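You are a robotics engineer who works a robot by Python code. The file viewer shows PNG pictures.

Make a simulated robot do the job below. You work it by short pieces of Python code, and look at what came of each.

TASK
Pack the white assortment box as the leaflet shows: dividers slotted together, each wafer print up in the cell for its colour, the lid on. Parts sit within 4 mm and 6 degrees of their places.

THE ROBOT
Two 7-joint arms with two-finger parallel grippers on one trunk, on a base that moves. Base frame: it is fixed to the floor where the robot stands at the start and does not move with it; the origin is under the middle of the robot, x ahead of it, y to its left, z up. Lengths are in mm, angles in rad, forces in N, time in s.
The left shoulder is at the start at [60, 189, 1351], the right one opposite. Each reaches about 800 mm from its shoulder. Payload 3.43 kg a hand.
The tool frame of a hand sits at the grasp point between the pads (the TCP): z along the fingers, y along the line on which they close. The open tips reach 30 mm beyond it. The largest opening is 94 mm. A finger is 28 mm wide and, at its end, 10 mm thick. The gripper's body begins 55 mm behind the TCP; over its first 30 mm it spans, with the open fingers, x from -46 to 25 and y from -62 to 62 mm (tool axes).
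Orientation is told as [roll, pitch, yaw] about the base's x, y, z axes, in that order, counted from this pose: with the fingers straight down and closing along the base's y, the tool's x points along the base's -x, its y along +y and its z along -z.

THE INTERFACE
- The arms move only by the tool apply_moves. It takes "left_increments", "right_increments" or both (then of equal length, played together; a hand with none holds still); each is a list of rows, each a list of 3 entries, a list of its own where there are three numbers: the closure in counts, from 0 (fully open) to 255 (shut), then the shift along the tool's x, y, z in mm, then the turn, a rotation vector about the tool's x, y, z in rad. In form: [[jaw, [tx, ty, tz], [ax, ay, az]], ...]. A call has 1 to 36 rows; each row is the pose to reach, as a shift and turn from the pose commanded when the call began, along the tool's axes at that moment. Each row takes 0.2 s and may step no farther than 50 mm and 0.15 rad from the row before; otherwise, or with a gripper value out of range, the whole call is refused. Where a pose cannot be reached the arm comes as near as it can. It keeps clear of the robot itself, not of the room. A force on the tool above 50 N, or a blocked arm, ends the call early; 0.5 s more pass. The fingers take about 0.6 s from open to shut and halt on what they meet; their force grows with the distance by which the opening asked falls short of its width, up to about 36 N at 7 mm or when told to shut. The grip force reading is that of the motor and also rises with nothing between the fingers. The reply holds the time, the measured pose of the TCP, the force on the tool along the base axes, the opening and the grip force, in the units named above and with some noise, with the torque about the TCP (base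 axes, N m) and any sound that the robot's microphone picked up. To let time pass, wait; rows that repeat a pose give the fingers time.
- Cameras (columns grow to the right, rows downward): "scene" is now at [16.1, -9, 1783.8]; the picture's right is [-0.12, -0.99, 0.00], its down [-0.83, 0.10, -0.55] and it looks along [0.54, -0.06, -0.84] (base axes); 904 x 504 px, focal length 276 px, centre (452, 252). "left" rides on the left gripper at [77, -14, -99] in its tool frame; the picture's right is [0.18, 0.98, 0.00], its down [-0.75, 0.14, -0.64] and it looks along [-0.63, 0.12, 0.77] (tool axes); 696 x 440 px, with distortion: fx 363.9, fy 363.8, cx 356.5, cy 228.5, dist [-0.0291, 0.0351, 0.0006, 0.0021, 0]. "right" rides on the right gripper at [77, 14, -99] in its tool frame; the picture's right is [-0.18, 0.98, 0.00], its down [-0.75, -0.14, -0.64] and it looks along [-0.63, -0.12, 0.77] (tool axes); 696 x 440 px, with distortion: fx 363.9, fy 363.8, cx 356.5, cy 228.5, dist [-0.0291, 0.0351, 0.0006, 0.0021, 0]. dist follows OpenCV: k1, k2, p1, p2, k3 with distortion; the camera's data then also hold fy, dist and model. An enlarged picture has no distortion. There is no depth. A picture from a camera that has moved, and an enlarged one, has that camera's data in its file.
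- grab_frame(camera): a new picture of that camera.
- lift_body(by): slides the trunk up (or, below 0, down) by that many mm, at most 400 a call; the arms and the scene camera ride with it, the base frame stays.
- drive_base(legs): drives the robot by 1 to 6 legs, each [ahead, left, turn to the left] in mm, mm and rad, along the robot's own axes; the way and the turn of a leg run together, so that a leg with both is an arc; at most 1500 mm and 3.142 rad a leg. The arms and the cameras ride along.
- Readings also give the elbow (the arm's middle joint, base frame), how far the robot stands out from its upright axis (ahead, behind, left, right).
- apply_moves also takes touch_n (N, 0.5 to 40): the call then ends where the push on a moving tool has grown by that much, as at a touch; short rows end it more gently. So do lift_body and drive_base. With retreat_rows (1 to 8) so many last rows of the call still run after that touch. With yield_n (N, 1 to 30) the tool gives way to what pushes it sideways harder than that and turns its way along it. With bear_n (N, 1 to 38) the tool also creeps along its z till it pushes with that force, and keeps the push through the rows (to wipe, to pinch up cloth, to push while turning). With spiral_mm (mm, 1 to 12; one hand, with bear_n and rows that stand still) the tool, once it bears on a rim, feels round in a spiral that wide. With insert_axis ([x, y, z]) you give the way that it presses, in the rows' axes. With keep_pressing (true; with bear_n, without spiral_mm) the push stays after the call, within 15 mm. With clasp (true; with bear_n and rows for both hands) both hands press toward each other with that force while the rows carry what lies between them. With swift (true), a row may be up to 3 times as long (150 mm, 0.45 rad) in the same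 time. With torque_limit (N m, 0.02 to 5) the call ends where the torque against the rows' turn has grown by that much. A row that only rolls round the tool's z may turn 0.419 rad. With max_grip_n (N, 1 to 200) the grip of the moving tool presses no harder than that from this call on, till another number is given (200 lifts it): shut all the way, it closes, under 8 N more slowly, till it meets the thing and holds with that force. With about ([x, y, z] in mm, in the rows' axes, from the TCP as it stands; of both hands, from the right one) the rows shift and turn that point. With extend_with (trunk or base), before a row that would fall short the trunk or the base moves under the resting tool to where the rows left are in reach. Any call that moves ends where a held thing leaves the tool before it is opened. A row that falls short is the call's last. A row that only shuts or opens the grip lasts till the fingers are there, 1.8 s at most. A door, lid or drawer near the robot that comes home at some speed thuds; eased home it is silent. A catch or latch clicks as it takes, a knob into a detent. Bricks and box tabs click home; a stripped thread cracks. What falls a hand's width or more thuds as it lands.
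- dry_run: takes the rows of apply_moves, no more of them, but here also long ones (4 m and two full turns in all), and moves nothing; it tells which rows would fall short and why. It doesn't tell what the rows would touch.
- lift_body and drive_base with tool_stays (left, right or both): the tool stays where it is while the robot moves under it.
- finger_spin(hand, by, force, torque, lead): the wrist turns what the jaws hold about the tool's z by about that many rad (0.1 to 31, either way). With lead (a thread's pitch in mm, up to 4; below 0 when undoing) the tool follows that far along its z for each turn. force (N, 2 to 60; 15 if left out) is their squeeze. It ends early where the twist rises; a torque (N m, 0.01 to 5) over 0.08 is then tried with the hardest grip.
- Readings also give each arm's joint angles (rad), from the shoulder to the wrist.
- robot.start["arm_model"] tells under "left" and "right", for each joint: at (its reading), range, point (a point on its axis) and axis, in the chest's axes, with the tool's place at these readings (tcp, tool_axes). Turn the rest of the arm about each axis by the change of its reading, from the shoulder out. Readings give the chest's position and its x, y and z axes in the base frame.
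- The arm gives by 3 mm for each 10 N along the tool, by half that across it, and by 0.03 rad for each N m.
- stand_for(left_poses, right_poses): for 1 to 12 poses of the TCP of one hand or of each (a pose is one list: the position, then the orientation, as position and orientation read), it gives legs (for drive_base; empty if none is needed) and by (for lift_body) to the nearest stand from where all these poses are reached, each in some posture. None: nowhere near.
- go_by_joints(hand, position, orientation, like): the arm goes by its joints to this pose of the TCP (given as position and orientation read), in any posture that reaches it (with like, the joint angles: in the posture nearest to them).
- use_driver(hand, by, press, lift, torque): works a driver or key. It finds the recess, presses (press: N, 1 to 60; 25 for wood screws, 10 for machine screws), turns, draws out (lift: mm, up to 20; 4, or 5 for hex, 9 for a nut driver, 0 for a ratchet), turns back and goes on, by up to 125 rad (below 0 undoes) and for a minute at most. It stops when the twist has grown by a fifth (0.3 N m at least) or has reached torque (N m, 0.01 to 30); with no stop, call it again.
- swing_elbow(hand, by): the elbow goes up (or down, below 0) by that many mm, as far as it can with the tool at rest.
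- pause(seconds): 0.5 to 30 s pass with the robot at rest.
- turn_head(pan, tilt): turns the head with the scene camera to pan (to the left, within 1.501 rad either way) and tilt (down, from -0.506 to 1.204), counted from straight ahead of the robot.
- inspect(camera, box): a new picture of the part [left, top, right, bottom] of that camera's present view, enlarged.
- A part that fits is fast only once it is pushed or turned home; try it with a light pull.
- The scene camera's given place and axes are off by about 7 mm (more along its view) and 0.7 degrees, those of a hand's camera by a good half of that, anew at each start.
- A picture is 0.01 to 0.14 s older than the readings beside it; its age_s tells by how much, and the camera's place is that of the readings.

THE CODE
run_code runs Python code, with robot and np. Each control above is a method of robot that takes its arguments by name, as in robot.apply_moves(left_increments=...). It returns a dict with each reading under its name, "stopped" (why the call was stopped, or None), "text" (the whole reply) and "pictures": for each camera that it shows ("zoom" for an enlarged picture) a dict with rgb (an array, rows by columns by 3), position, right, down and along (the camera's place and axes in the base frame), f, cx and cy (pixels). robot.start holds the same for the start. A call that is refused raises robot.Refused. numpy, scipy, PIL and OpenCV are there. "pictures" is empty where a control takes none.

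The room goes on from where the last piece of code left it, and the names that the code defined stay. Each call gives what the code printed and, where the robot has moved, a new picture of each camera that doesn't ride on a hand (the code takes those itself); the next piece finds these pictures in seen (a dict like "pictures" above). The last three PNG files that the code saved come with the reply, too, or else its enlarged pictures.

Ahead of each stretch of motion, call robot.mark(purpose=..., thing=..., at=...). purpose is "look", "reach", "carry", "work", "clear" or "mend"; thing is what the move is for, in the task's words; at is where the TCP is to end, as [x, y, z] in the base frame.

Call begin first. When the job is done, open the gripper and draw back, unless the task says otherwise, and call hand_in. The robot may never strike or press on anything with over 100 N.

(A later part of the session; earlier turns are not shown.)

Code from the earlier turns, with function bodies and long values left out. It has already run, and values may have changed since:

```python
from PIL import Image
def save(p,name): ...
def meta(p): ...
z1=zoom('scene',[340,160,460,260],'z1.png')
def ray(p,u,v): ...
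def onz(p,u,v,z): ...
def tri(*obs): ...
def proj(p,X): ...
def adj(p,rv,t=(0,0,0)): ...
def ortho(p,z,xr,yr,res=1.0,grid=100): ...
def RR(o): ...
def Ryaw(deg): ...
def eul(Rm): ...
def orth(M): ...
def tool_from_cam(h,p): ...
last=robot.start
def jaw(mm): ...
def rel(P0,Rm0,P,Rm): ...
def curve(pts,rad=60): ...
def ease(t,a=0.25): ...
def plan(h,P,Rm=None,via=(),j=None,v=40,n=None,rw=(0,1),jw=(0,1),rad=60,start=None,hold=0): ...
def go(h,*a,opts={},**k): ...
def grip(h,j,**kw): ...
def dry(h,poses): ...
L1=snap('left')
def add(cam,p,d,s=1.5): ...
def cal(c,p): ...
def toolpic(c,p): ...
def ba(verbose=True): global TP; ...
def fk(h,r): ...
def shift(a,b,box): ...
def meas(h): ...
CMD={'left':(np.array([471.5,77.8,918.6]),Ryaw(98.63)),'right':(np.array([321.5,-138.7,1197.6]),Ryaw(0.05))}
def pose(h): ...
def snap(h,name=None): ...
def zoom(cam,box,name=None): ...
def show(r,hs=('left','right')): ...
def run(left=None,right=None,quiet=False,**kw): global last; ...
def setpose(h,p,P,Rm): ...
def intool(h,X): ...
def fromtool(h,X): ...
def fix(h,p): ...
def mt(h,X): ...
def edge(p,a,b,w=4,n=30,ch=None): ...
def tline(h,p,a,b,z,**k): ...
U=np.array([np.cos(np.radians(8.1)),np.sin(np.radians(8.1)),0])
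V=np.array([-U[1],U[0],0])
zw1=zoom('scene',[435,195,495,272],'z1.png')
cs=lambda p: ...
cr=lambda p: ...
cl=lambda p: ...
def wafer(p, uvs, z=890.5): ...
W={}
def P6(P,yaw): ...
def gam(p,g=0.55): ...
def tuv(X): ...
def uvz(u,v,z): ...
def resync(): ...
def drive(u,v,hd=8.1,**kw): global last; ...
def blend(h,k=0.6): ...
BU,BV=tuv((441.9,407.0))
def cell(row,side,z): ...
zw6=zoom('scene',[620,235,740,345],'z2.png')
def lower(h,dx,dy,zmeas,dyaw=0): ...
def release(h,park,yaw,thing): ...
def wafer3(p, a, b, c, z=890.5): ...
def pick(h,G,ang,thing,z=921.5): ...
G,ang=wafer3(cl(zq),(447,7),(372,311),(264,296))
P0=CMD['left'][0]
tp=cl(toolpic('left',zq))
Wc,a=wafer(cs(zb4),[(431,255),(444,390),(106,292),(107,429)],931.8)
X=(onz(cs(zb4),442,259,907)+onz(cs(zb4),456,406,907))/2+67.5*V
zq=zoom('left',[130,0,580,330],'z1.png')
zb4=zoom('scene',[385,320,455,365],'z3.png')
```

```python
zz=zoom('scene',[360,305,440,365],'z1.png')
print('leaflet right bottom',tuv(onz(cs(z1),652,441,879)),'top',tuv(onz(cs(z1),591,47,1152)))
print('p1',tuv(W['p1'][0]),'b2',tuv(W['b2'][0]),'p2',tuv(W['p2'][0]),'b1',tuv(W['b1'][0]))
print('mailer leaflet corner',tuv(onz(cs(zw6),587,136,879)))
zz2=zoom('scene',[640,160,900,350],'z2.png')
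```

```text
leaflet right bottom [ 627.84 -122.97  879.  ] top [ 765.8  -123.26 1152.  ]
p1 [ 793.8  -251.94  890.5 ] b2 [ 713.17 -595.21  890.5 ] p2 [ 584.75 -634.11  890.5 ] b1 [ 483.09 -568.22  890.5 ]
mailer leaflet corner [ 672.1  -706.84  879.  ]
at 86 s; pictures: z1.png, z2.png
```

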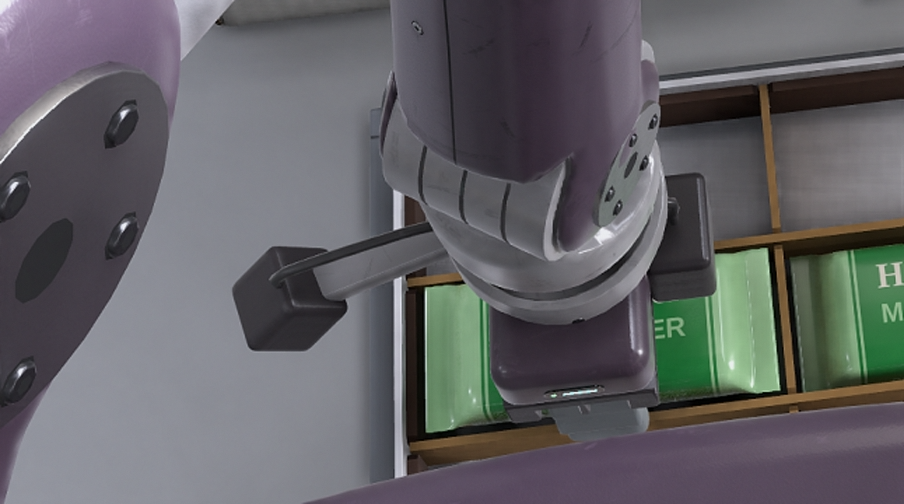

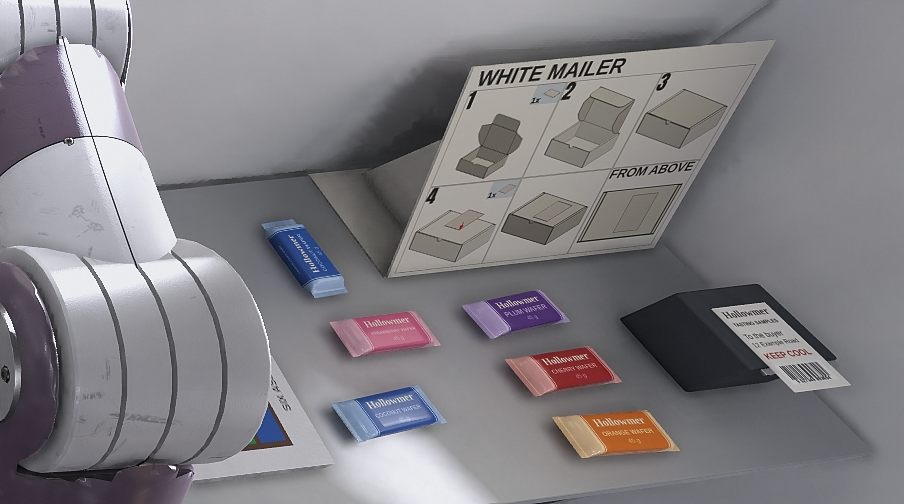

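```python
print('camera housing reach',intool('left',onz(cs(zz),232,290,1050)))
release('left',uvz(520,490,1040),-75,'green wafer')
zb5=zoom('scene',[385,300,495,365],'z3.png')
G=W['p1'][0]
robot.mark(purpose='reach',thing='pink wafer',at=[G[0],G[1],921.5])
drive(240,-425)
dry('left',[((G[0],G[1],985),Ryaw(-70)),((G[0],G[1],921),Ryaw(-70))])
zz=zoom('scene',[300,210,620,360],'z2.png'); snap('left','l1.png');
```

```text
camera housing reach [ 101.79  -11.59 -109.81]
t 87.6 stopped: None chest [183.1, 371.7, 1356.3]
  left cmd [ 445.77  558.38 1040.  ] [ -0.   0. -75.] meas [ 443.58  559.19 1041.03] [ -0.08   0.07 -75.21] F [-0.2, -0.2, -0.4] M [0.01, 0.01, 0.02] w 71.4 gf 0.2
  > left joints allow a turn about the tool's z of: [4.538, -6.283]
t 92.2 stopped: None chest [296.0, -386.1, 1354.4]
  left cmd [ 558.44 -200.46 1040.04] [ -0.07   0.22 -75.5 ] meas [ 558.44 -200.46 1040.04] [ -0.07   0.22 -75.5 ] F [-0.5, -0.8, -0.2] M [-0.01, 0.02, 0.0] w 71.4 gf 0.2
  right cmd [ 608.97 -549.37 1040.98] [-0.17 -0.15 59.7 ] meas [ 608.97 -549.37 1040.98] [-0.17 -0.15 59.7 ] F [0.9, 0.0, 0.1] M [0.0, 0.04, -0.05] w 72.7 gf 0.1
base uv [ 237.91 -426.98] 7.62033867523995
every row is in reach
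at 92 s; pictures: scene, z3.png, z2.png, l1.png
```

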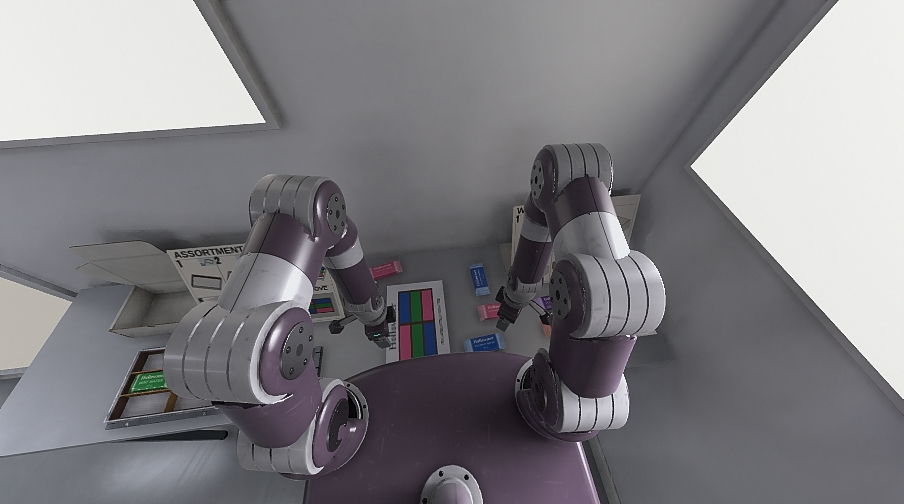

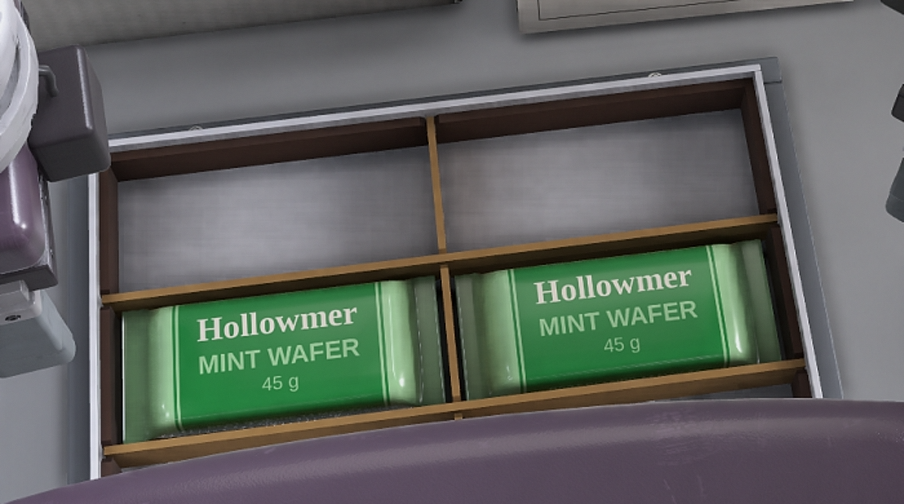

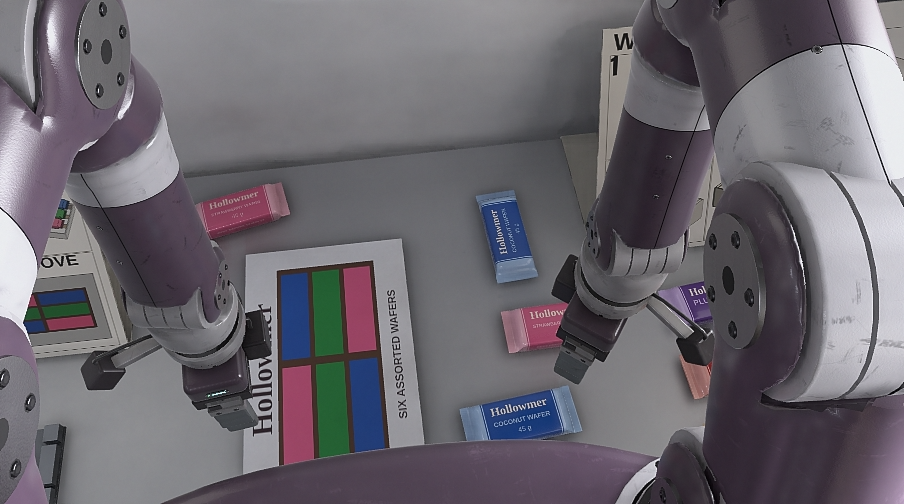

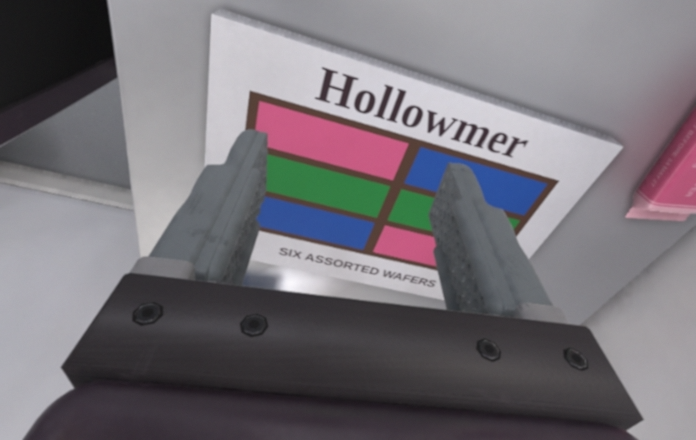

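```python
Ln=snap('left'); zl_a=zoom('left',[180,0,420,160],'z2.png'); zl_b=zoom('left',[440,100,660,260],'z3.png'); zl_s=zoom('scene',[370,270,470,370])
def torob(X,r):
    x,y,th=r['robot x, y, heading']; d=np.array(X[:2])-(x,y); return np.array([d[0]*np.cos(th)+d[1]*np.sin(th),-d[0]*np.sin(th)+d[1]*np.cos(th)])
a0,a1=torob(cl(Ln)['position'],last),torob(onz(cl(Ln),2,141,300),last); b0,b1=cl(L1)['position'][:2]*(1,-1),onz(cl(L1),694,179,300)[:2]*(1,-1)
t=np.linalg.solve(np.array([a1-a0,b0-b1]).T,b0-a0); print('column edge',a0+t[0]*(a1-a0))
print('p1 corner',onz(cl(Ln),626,217,890.5),onz(cs(zw1),524,85,890.5),onz(cs(zz),290,213,890.5),'leaflet',tuv(onz(cs(zz),131,350,879)))
go('left',(G[0],G[1],985),Ryaw(-70),via=[uvz(620,-285,1020),uvz(770,-275,995)],rad=60,v=35)
zq=zoom('left',[150,0,560,310],'z1.png')
```

```text
column edge [-137.04 -125.73]
p1 corner [ 819.13 -205.25  890.5 ] [ 819.15 -206.55  890.5 ] [ 819.8  -204.28  890.5 ] leaflet [ 625.31 -122.92  879.  ]
t 95.4 stopped: None chest [298.3, -385.4, 1358.2]
  left cmd [ 821.38 -137.58  985.  ] [ -0.  -0. -70.] meas [ 821.79 -137.5   984.96] [ -0.06   0.19 -70.15] F [-1.3, -0.8, 0.9] M [0.01, 0.02, -0.01] w 71.4 gf 0.0
  > left joints allow a turn about the tool's z of: [1.571, -4.363]
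at 95 s; pictures: scene, z2.png, z3.png, z1.png
```

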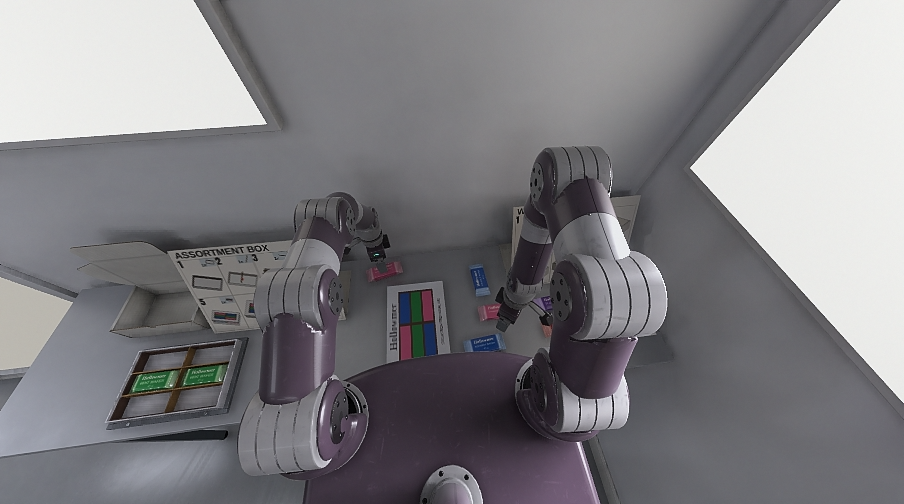

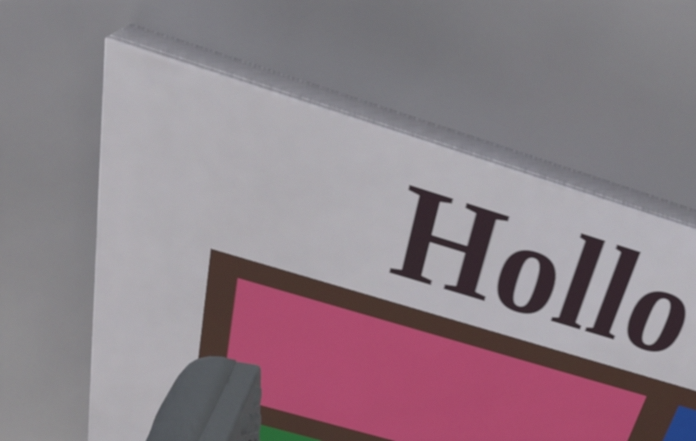

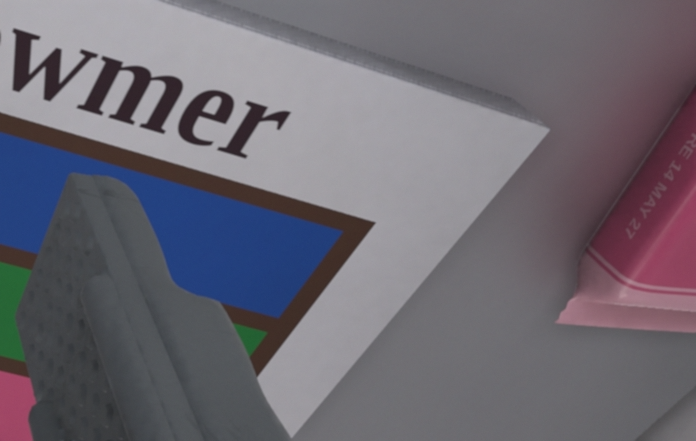

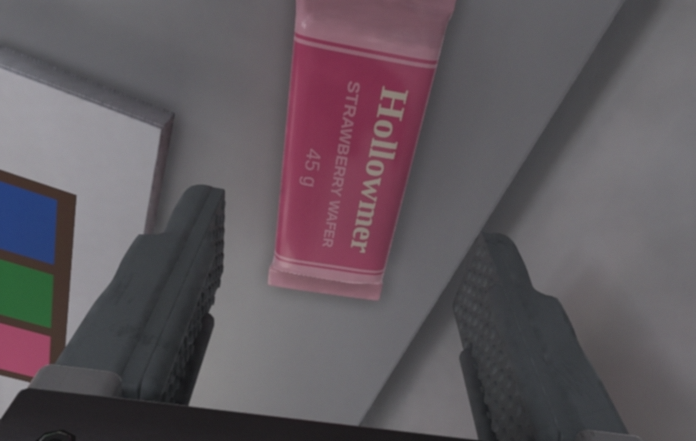

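```python
zl_c=zq
def wafer2(p,b,c,s1,s2):
    B,C=onz(p,*b,890.5),onz(p,*c,890.5); S1,S2=onz(p,*s1,901.7),onz(p,*s2,901.7); e=(C-B)/np.linalg.norm(C-B); d=np.array([e[1],-e[0],0])
    if d@(S2-S1)<0: d=-d
    a1,a2=np.degrees(np.arctan2(d[1],d[0])),np.degrees(np.arctan2(*(S2-S1)[[1,0]])); G=(B+C)/2-64.1*d
    print('centre',G,(S1+S2)/2,'dir',a1,a2,'w',np.linalg.norm(C-B)); return G,a1
G1,ang=wafer2(cl(zq),(268,285),(380,300),(365,52),(330,263))
assert np.linalg.norm(G1-G)<5 and abs(ang+70)<2
pick('left',G1,(ang-69.9)/2,'pink wafer',z=920.5)
robot.mark(purpose='carry',thing='pink wafer',at=cell(1,1,946).tolist())
P0=CMD['left'][0]
go('left',uvz(520,-275,1030),Ryaw(-82),via=[(P0[0],P0[1],990),uvz(740,-282,1005)],rad=30,rw=(0.3,1))
G=W['b2'][0]
robot.mark(purpose='reach',thing='blue wafer',at=[G[0],G[1],921])
go('right',(G[0]-10,G[1]-2,985),Ryaw(11.1),rw=(0,0.7))
zq=zoom('right',[150,0,560,310],'z1.png'); snap('left','l1.png');
```

```text
centre [ 819.65 -136.    890.5 ] [ 819.12 -135.73  901.7 ] dir -69.59208423210184 -69.62643453658896 w 52.974725900252785
t 96.8 stopped: None chest [298.4, -385.4, 1358.2]
  left cmd [ 819.65 -136.    920.5 ] [  0.    -0.   -69.75] meas [ 819.88 -135.98  921.55] [  0.11   0.05 -69.71] F [-0.5, 0.3, 0.9] M [-0.02, -0.01, -0.01] w 65.7 gf 0.2
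  > left joints allow a turn about the tool's z of: [1.571, -4.189]
t 98.4 stopped: None chest [298.3, -385.4, 1358.2]
  left cmd [ 819.65 -136.    920.5 ] [  0.    -0.   -69.75] meas [ 819.84 -136.41  921.42] [ -0.1    0.17 -69.68] F [-1.4, -0.9, -0.3] M [-0.02, 0.01, 0.01] w 49.3 gf 10.3
  > left joints allow a turn about the tool's z of: [1.571, -4.189]
t 101.4 stopped: None chest [296.6, -385.1, 1360.1]
  left cmd [ 553.56 -198.99 1030.  ] [  0.  -0. -82.] meas [ 552.67 -199.1  1031.06] [ -0.01  -0.01 -81.87] F [0.0, 0.5, -0.5] M [0.01, 0.02, -0.01] w 49.3 gf 10.6
  > left joints allow a turn about the tool's z of: [1.571, -4.363]
t 104.2 stopped: None chest [298.3, -385.3, 1353.3]
  right cmd [ 779.92 -490.79  985.  ] [-0.   0.  11.1] meas [ 779.47 -488.    984.75] [-0.12  0.08 11.24] F [-0.5, 0.5, -0.2] M [-0.03, 0.01, 0.02] w 72.7 gf 0.0
  > right joints allow a turn about the tool's z of: [2.967, -2.967]
at 104 s; pictures: scene, z1.png, l1.png
```

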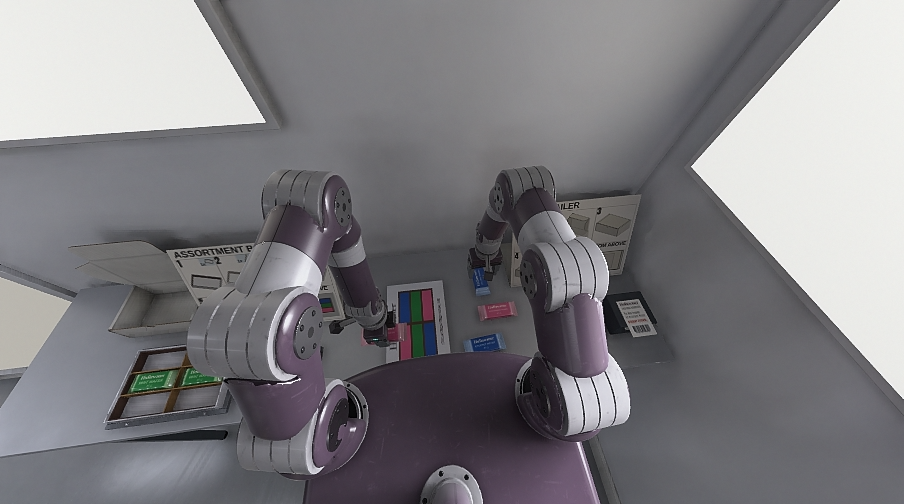

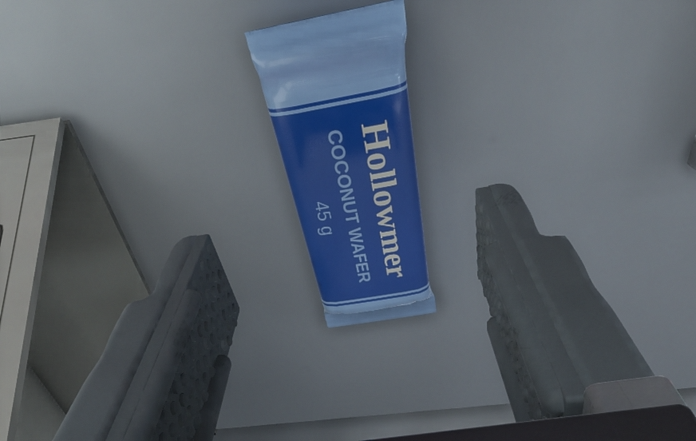

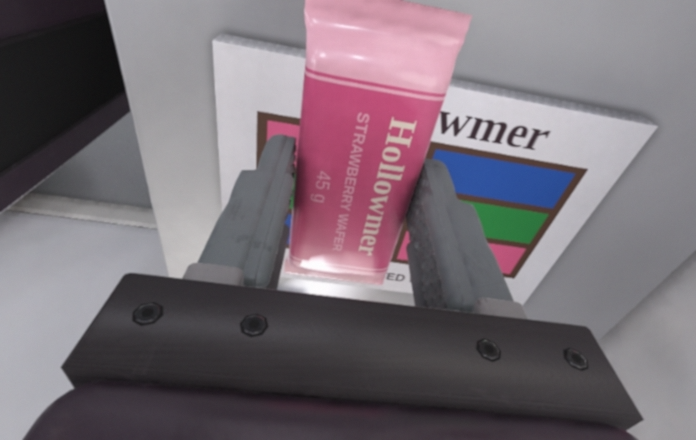

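```python
zw7=zoom('scene',[455,290,535,360])
G1,ang=wafer3(cr(zq),(245,34),(327,328),(436,312))
assert np.linalg.norm(G1-G)<7 and abs(ang-11)<2
pick('right',G1,ang,'blue wafer',z=920.5)
robot.mark(purpose='carry',thing='blue wafer',at=cell(1,-1,946).tolist())
P0=CMD['right'][0]
go('right',uvz(520,-620,1030),Ryaw(-82),via=[(P0[0],P0[1],1000)],rad=35,rw=(0.2,1))
robot.mark(purpose='carry',thing='pink wafer',at=cell(1,1,946).tolist())
drive(200,290)
go('left',cell(1,1,968)+1.3*U,Ryaw(-81.9),via=[cell(1,1,1000)],v=30)
zq=zoom('left',[60,0,580,330],'z1.png')
zb4=zoom('scene',[370,290,480,355],'z3.png')
```

```text
centre [ 792.29 -484.3   890.5 ] len 128.3 w 52.8 dir 10.8
t 105.8 stopped: None chest [298.3, -385.3, 1353.3]
  right cmd [ 792.28 -484.3   920.5 ] [-0.   -0.   10.81] meas [ 792.02 -484.1   920.42] [ 0.3   0.1  10.69] F [0.5, -0.2, 0.5] M [-0.03, -0.01, 0.0] w 63.5 gf 0.0
  > right joints allow a turn about the tool's z of: [2.967, -2.967]
t 107.2 stopped: None chest [298.3, -385.2, 1353.3]
  right cmd [ 792.28 -484.3   920.5 ] [-0.   -0.   10.81] meas [ 791.7  -484.01  920.43] [ 0.24  0.02 10.67] F [-0.1, -0.6, -0.2] M [0.0, -0.01, 0.0] w 49.5 gf 10.3
  > right joints allow a turn about the tool's z of: [2.967, -2.967]
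t 110.9 stopped: None chest [297.6, -384.9, 1362.1]
  right cmd [ 602.17 -540.55 1030.  ] [  0.  -0. -82.] meas [ 601.51 -539.69 1031.42] [ -0.23   0.13 -82.03] F [0.3, -0.3, 0.0] M [-0.02, -0.01, 0.01] w 49.5 gf 10.8
  > right joints allow a turn about the tool's z of: [1.396, -4.538]
t 115.3 stopped: None chest [162.7, 322.4, 1361.2]
  left cmd [ 421.21  506.35 1030.43] [  0.06   0.04 -82.43] meas [ 421.21  506.35 1030.43] [  0.06   0.04 -82.43] F [-0.7, -0.3, -1.1] M [0.0, -0.02, 0.02] w 49.3 gf 10.4
  right cmd [ 466.49  165.24 1031.4 ] [ -0.2    0.05 -82.38] meas [ 466.49  165.24 1031.4 ] [ -0.2    0.05 -82.38] F [0.1, 0.0, 0.3] M [-0.03, 0.01, -0.04] w 49.5 gf 10.6
base uv [209.76 296.4 ] 6.703606203030632
t 116.6 stopped: None chest [163.8, 321.6, 1361.0]
  left cmd [491.79 482.28 968.  ] [ -0.    0.  -81.9] meas [490.3  480.26 966.29] [  0.08   0.15 -81.9 ] F [-0.7, 0.0, -0.4] M [0.01, -0.01, -0.02] w 49.3 gf 10.4
  > left joints allow a turn about the tool's z of: [4.538, -6.283]
at 117 s; pictures: scene, z1.png, z3.png
```

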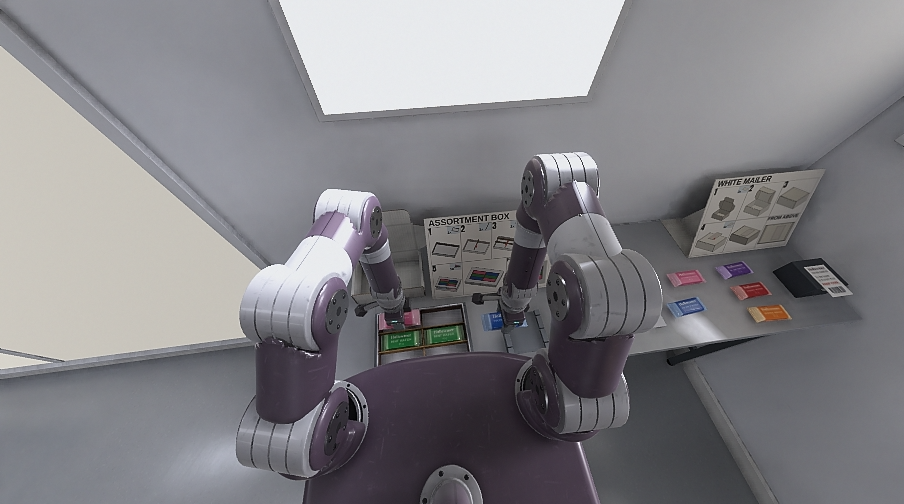

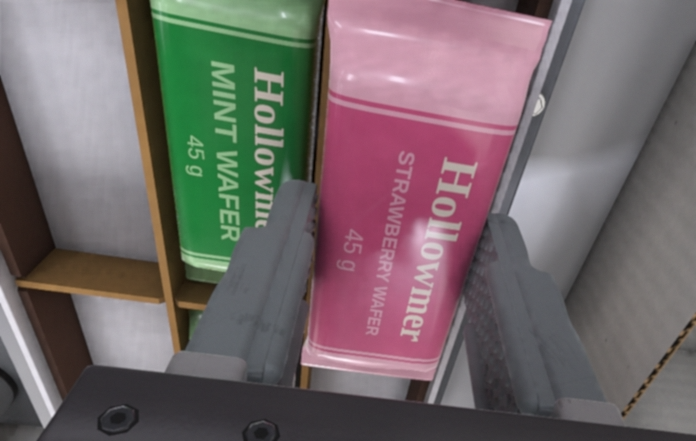

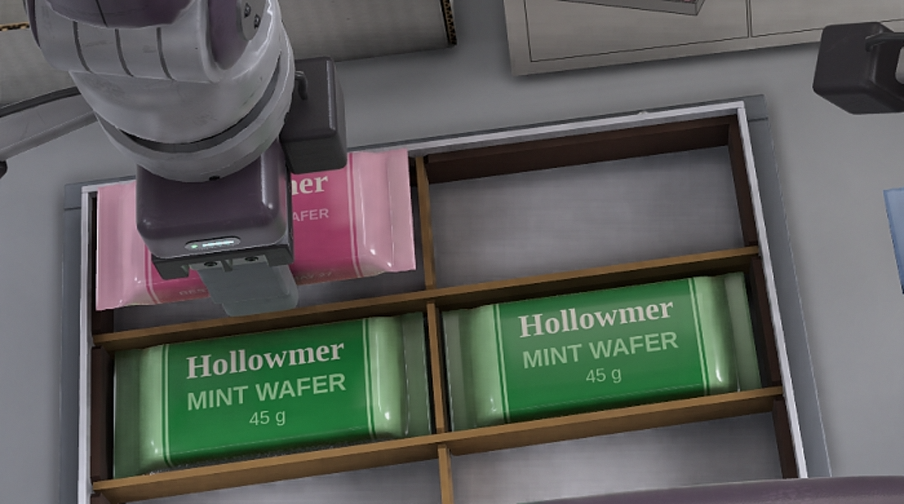

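```python
tp=cl(toolpic('left',zq))
wafer3(tp,(551,21),(431,381),(301,364),30.9)
tline('left',zq,(58,249),(158,262),82); tline('left',zq,(24,287),(158,304),58.3)
tline('left',zq,(116,2),(163,295),58.3); tline('left',zq,(2,85),(54,245),81)
def scene_off(p,corners,zf,cfar,cnear,row,side):
    Wc,a=wafer(cs(p),corners,zf); A,B=onz(cs(p),*cfar,907),onz(cs(p),*cnear,907)
    X=(A+B)/2+67.5*side*V+58.5*row*U; print('box centre',(A+B)/2,'scene du,dv',tuv(X-Wc)[:2])
scene_off(zb4,[(407,148),(416,269),(96,188),(96,310)],935.4,(431,295),(442,438),1,1)
```

```text
centre [ 0.67 -0.11 30.9 ] len 130.0 w 52.6 dir -179.8
[ 58.15 247.88] [158.   261.96] [ -62.74 -142.3    82.  ] [-62.93 -99.39  82.  ] ang 0.26
[ 24.   287.03] [158.08 303.39] [ -67.12 -144.67   58.3 ] [-66.64 -91.16  58.3 ] ang -0.51
[115.3    2.11] [163.67 294.89] [ 45.32 -87.91  58.3 ] [-61.44 -88.21  58.3 ] ang 0.16
[ 2.85 84.72] [ 54.62 244.8 ] [   7.26 -142.61   81.  ] [ -60.52 -142.7    81.  ] ang 0.08
centre [490.66 482.36 935.4 ] len 128.9 w 52.4 51.7 dir 98.0
box centre [443.14 407.1  907.  ] scene du,dv [ 0.85 -0.31]
at 117 s; pictures: none, as the robot has not moved
```

```python
lower('left',0.7,1.3,945)
zq=zoom('left',[130,0,580,330],'z1.png')
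zb4=zoom('scene',[370,300,440,345],'z3.png')
```

```text
t 118.3 stopped: None chest [163.8, 321.5, 1361.0]
  left cmd [492.98 483.16 946.71] [ -0.    0.  -81.9] meas [492.47 481.45 945.94] [  0.23   0.08 -81.85] F [0.5, 0.8, -0.2] M [0.0, -0.03, -0.04] w 49.3 gf 9.8
  > left joints allow a turn about the tool's z of: [4.538, -6.283]
at 118 s; pictures: scene, z1.png, z3.png
```

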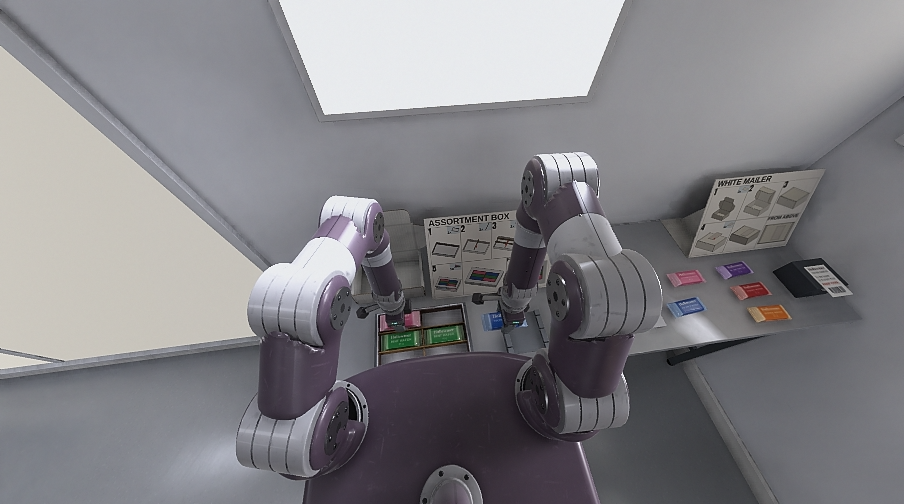

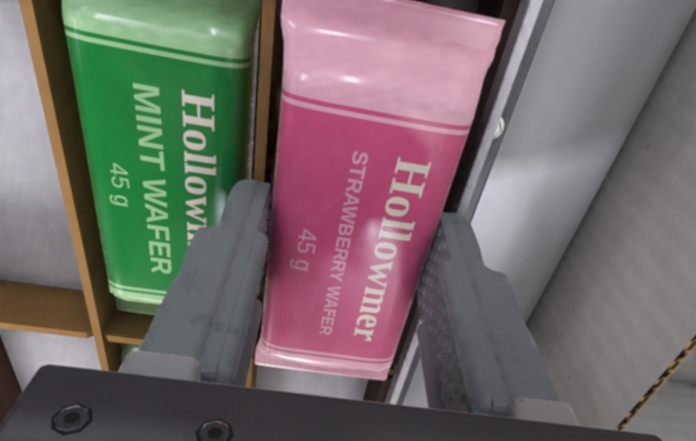

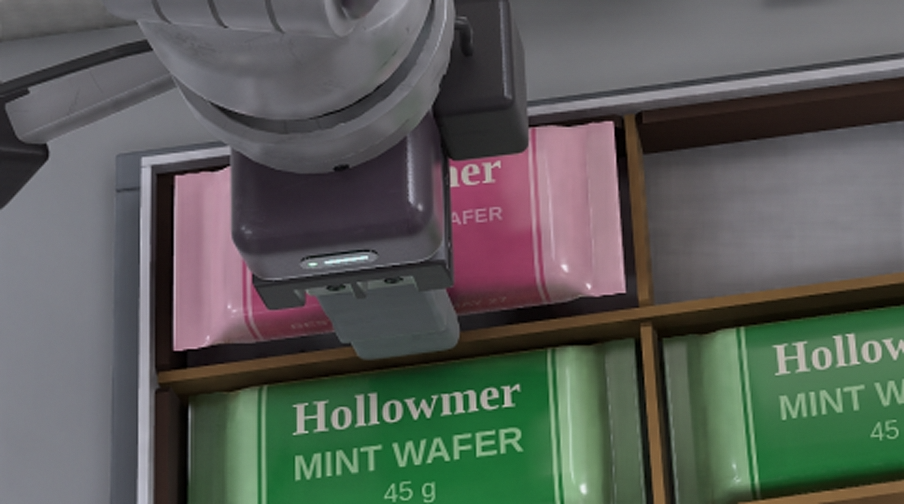

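```python
Wc,a=wafer(cs(zb4),[(613,121),(625,292),(173,176),(173,351)],915)
d=tuv(onz(cs(zb4),646,314,907.5)+67.5*V+29.15*U-Wc)[:2]; print(d); assert np.abs(d).max()<1.6
release('left',uvz(500,520,1040),-79,'pink wafer')
robot.mark(purpose='carry',thing='blue wafer',at=cell(1,-1,946).tolist())
go('right',cell(1,-1,966)+1.3*U,Ryaw(-81.9),via=[cell(1,-1,1005)],v=35)
zq=zoom('right',[60,0,580,330],'z1.png')
zb4=zoom('scene',[370,290,480,355],'z3.png')
```

```text
centre [492.99 483.85 915.  ] len 128.8 w 52.1 52.3 dir 97.9
[-1.78 -1.77]
Traceback (most recent call last):
  File "code57", line 3, in <module>
    d=tuv(onz(cs(zb4),646,314,907.5)+67.5*V+29.15*U-Wc)[:2]; print(d); assert np.abs(d).max()<1.6
                                                                              ^^^^^^^^^^^^^^^^^^^
AssertionError
at 118 s; pictures: none, as the robot has not moved
```

```python
Image.fromarray(gam(zb4,0.55)).save('z3.png')
def sline(p,a,b,z,**k):
    A,B=edge(p,a,b,**k); print(A,B,tuv(onz(cs(p),*A,z)),tuv(onz(cs(p),*B,z)))
print('fin right/short divider'); sline(zb4,(613,125),(625,290),915); sline(zb4,(623,120),(638,300),908)
print('fin left/wall-lining'); sline(zb4,(174,180),(174,348),915); sline(zb4,(155,395),(155,500),908); sline(zb4,(170,400),(171,500),908)
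print('far divider'); sline(zb4,(660,305),(900,274),908); sline(zb4,(645,112),(900,79),908); sline(zb4,(650,153),(900,119),885)
print('fin corners',[tuv(onz(cs(zb4),*uv,915)) for uv in [(613,121),(625,292),(173,176),(173,351)]])
```

```text
fin right/short divider
[613.39 124.97] [625.16 289.99] [580.83 345.01 915.  ] [530.58 345.22 915.  ]
[623.91 119.92] [637.77 300.02] [584.82 342.24 908.  ] [529.57 342.3  908.  ]
fin left/wall-lining
[173.55 180.  ] [172.49 348.  ] [581.33 473.94 915.  ] [531.22 473.92 915.  ]
[154.2 395. ] [153.02 500.  ] [520.76 480.49 908.  ] [491.22 480.53 908.  ]
[168.49 400.02] [176.78 499.94] [518.77 476.46 908.  ] [490.33 473.96 908.  ]
far divider
[659.91 304.32] [899.74 271.96] [527.44 336.06 908.  ] [527.54 266.23 908.  ]
[644.69 109.64] [899.68  76.5 ] [587.22 335.84 908.  ] [587.33 258.88 908.  ]
[650.03 153.21] [900.19 120.4 ] [582.43 336.6  885.  ] [582.55 259.74 885.  ]
fin corners [array([582.08, 345.03, 915.  ]), array([530.  , 345.31, 915.  ]), array([582.59, 474.11, 915.  ]), array([530.33, 473.77, 915.  ])]
at 118 s; pictures: z3.png
```

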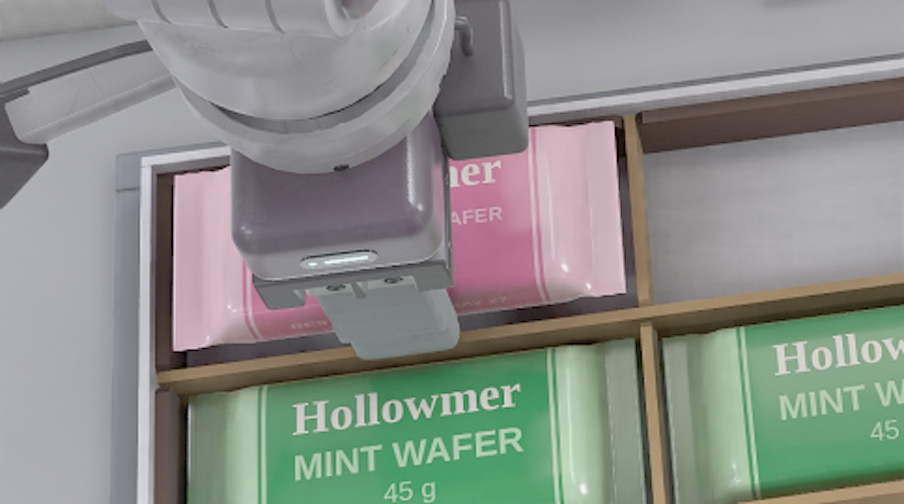

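```python
BU=496.3
def cell(row,side,z): return uvz(BU+58.7*row,BV+68.5*side,z)
def scene_off(p,corners,zf,cfar,cnear,row,side):
    Wc,a=wafer(cs(p),corners,zf); A,B=onz(cs(p),*cfar,908),onz(cs(p),*cnear,908)
    X=(A+B)/2+68.6*side*V+58.7*row*U; print('box centre',(A+B)/2,'scene du,dv',tuv(X-Wc)[:2])
release('left',uvz(500,520,1040),-79,'pink wafer')
robot.mark(purpose='carry',thing='blue wafer',at=cell(1,-1,946).tolist())
go('right',cell(1,-1,964),Ryaw(-81.9),via=[cell(1,-1,1005)],v=35)
zq=zoom('right',[60,0,580,330],'z1.png')
zb4=zoom('scene',[370,290,480,355],'z3.png')
```

```text
t 120.8 stopped: None chest [163.4, 322.0, 1361.0]
  left cmd [ 421.74  585.26 1040.  ] [ -0.   0. -79.] meas [ 421.67  585.97 1039.11] [  0.04  -0.03 -79.3 ] F [-0.1, -0.2, -0.1] M [0.01, 0.01, -0.03] w 71.9 gf 0.0
  > left joints allow a turn about the tool's z of: [1.222, -6.283]
t 123.8 stopped: None chest [162.2, 322.8, 1358.1]
  right cmd [511.11 347.66 964.  ] [ -0.   -0.  -81.9] meas [512.84 347.07 964.77] [  0.09   0.19 -81.92] F [-0.1, 0.0, -0.5] M [-0.03, -0.01, 0.03] w 49.5 gf 10.6
  > right joints allow a turn about the tool's z of: [3.665, -6.283]
at 124 s; pictures: scene, z1.png, z3.png
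```

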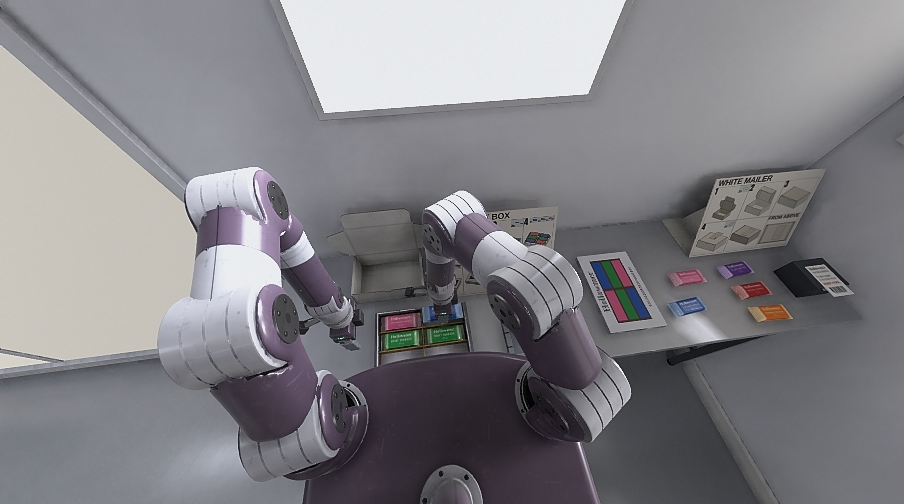

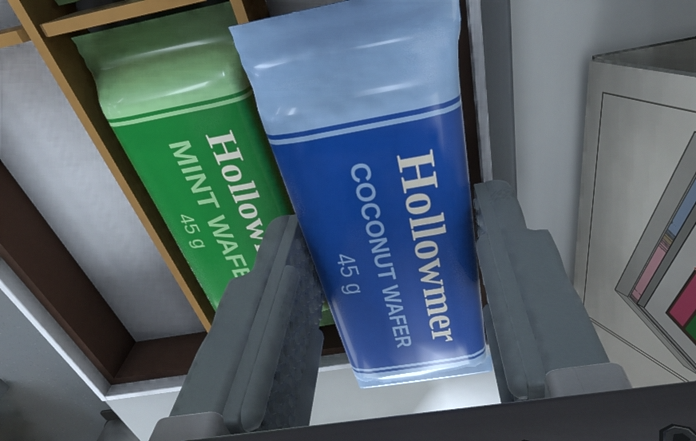

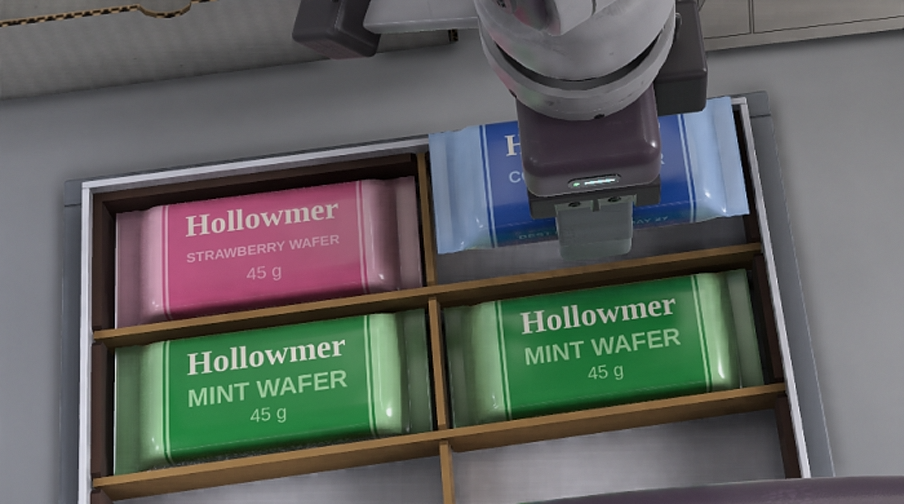

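```python
tp=cr(toolpic('right',zq))
wafer3(tp,(229,28),(360,388),(491,372),30)
tline('right',zq,(0,160),(134,340),79.5); tline('right',zq,(138,341),(203,333),79.5); tline('right',zq,(45,36),(215,2),56.8); tline('right',zq,(35,45),(205,328),56.8)
scene_off(zb4,[(731,96),(749,213),(428,135),(437,254)],934.8,(432,291),(443,434),1,-1)
```

```text
centre [-0.6  -0.43 30.  ] len 128.1 w 51.7 dir -179.9
[  0.32 159.76] [134.34 339.75] [  33.06 -145.75   79.5 ] [ -62.88 -145.85   79.5 ] ang 0.06
[137.99 340.93] [202.79 331.27] [ -63.98 -144.48   79.5 ] [ -63.94 -109.43   79.5 ] ang -0.06
[45.26 37.32] [214.24  -1.82] [ 68.21 -87.09  56.8 ] [ 68.04 -36.21  56.8 ] ang 0.19
[34.54 45.27] [204.8  328.12] [ 66.98 -91.4   56.8 ] [-44.09 -91.59  56.8 ] ang 0.1
centre [513.4  347.24 934.8 ] len 128.6 w 51.9 51.7 dir 98.1
box centre [443.18 407.28 908.  ] scene du,dv [-2.35  0.73]
at 124 s; pictures: none, as the robot has not moved
```

```python
lower('right',1.2,-2.0,945)
zq=zoom('right',[130,0,580,330],'z1.png')
zb4=zoom('scene',[410,295,480,340]); Image.fromarray(gam(zb4,0.65)).save('z3.png')
```

```text
t 125.9 stopped: stopped in row 7 (right hand): the force on the tool changed by as much as was asked; the commanded pose now lies on the row's line, as far along as the tool got chest [162.2, 322.9, 1358.1]
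  right cmd [507.04 348.6  945.2 ] [  0.02  -0.   -81.94] meas [508.76 348.01 945.96] [  0.11   0.19 -81.96] F [0.0, 0.1, 0.8] M [-0.03, -0.04, 0.05] w 49.5 gf 10.5
  > right joints allow a turn about the tool's z of: [3.665, -6.283]
  > stopped in row 7 (right hand): the force on the tool changed by as much as was asked; the commanded pose now lies on the row's line, as far along as the tool got
at 126 s; pictures: scene, z1.png, z3.png
```

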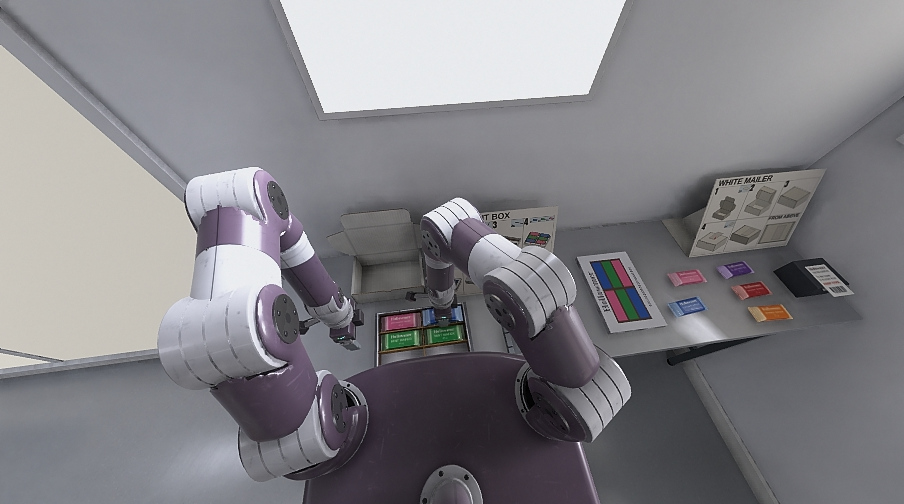

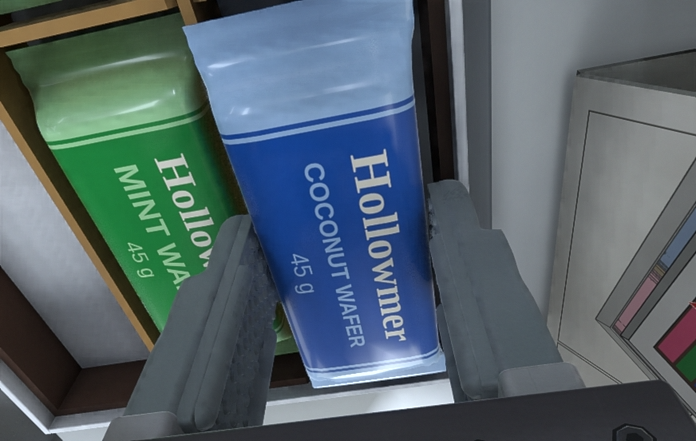

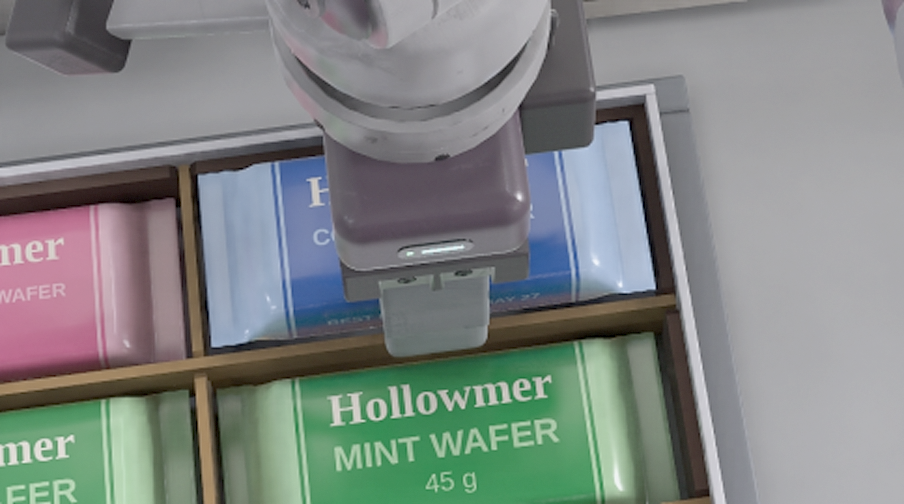

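```python
sline(zb4,(215,355),(380,333),908); sline(zb4,(190,170),(204,350),908)
print('fin corners',[tuv(onz(cs(zb4),*uv,916)) for uv in [(629,120),(656,290),(197,174),(211,347)]])
run(right=[[255,[-0.5,1.6,-0.6],[0,0,0]]])
zb4=zoom('scene',[410,295,480,340]); Image.fromarray(gam(zb4,0.65)).save('z3.png')
```

```text
[214.98 354.85] [380.   332.96] [527.61 335.93 908.  ] [527.59 288.13 908.  ]
[188.71 170.1 ] [202.8  350.09] [584.6  339.19 908.  ] [529.48 339.3  908.  ]
fin corners [array([579.34, 207.41, 916.  ]), array([526.69, 207.71, 916.  ]), array([579.79, 336.39, 916.  ]), array([527.3 , 336.45, 916.  ])]
t 126.4 stopped: None chest [162.0, 323.0, 1358.1]
  right cmd [508.7  348.33 945.8 ] [  0.02  -0.   -81.94] meas [510.45 347.8  946.62] [  0.04   0.15 -81.93] F [-0.9, -0.9, -0.3] M [0.02, -0.01, 0.0] w 49.5 gf 10.1
  > right joints allow a turn about the tool's z of: [3.665, -6.283]
at 126 s; pictures: scene, z3.png
```

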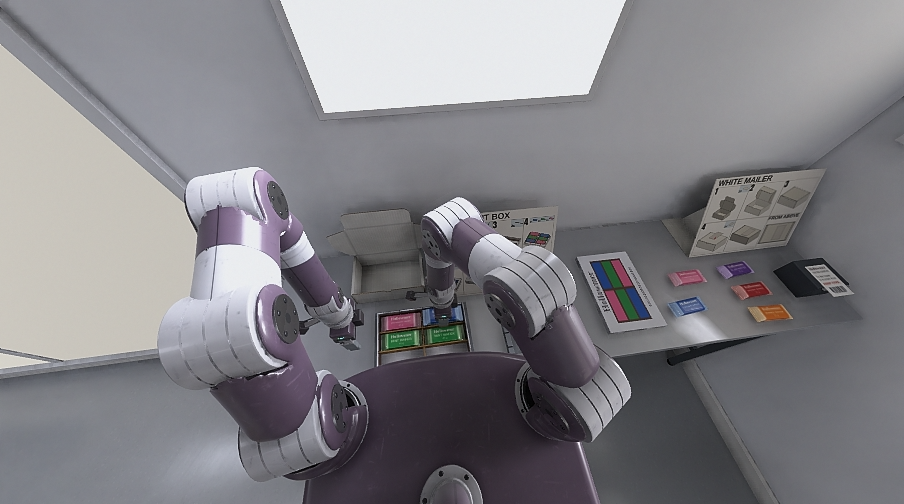

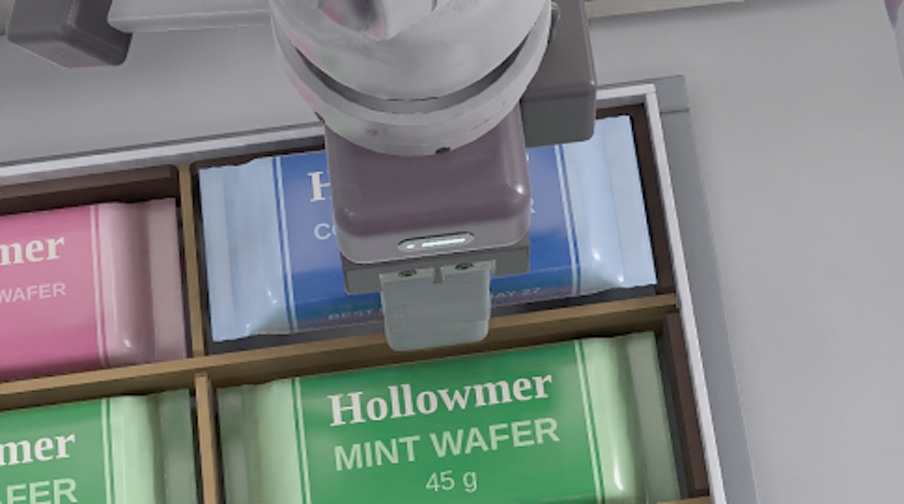

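```python
release('right',uvz(510,60,1040),-81,'blue wafer')
zb4=zoom('scene',[370,290,480,355],'z3.png'); save(zw7,'z2.png')
```

```text
t 129.4 stopped: None chest [162.4, 321.7, 1354.5]
  right cmd [ 496.46  131.26 1040.  ] [  0.  -0. -81.] meas [ 497.46  130.96 1040.45] [ -0.12   0.3  -81.  ] F [-0.2, -0.8, -0.2] M [0.03, -0.01, 0.0] w 72.0 gf 0.1
  > right joints allow a turn about the tool's z of: [4.363, -6.283]
at 129 s; pictures: scene, z3.png, z2.png
```

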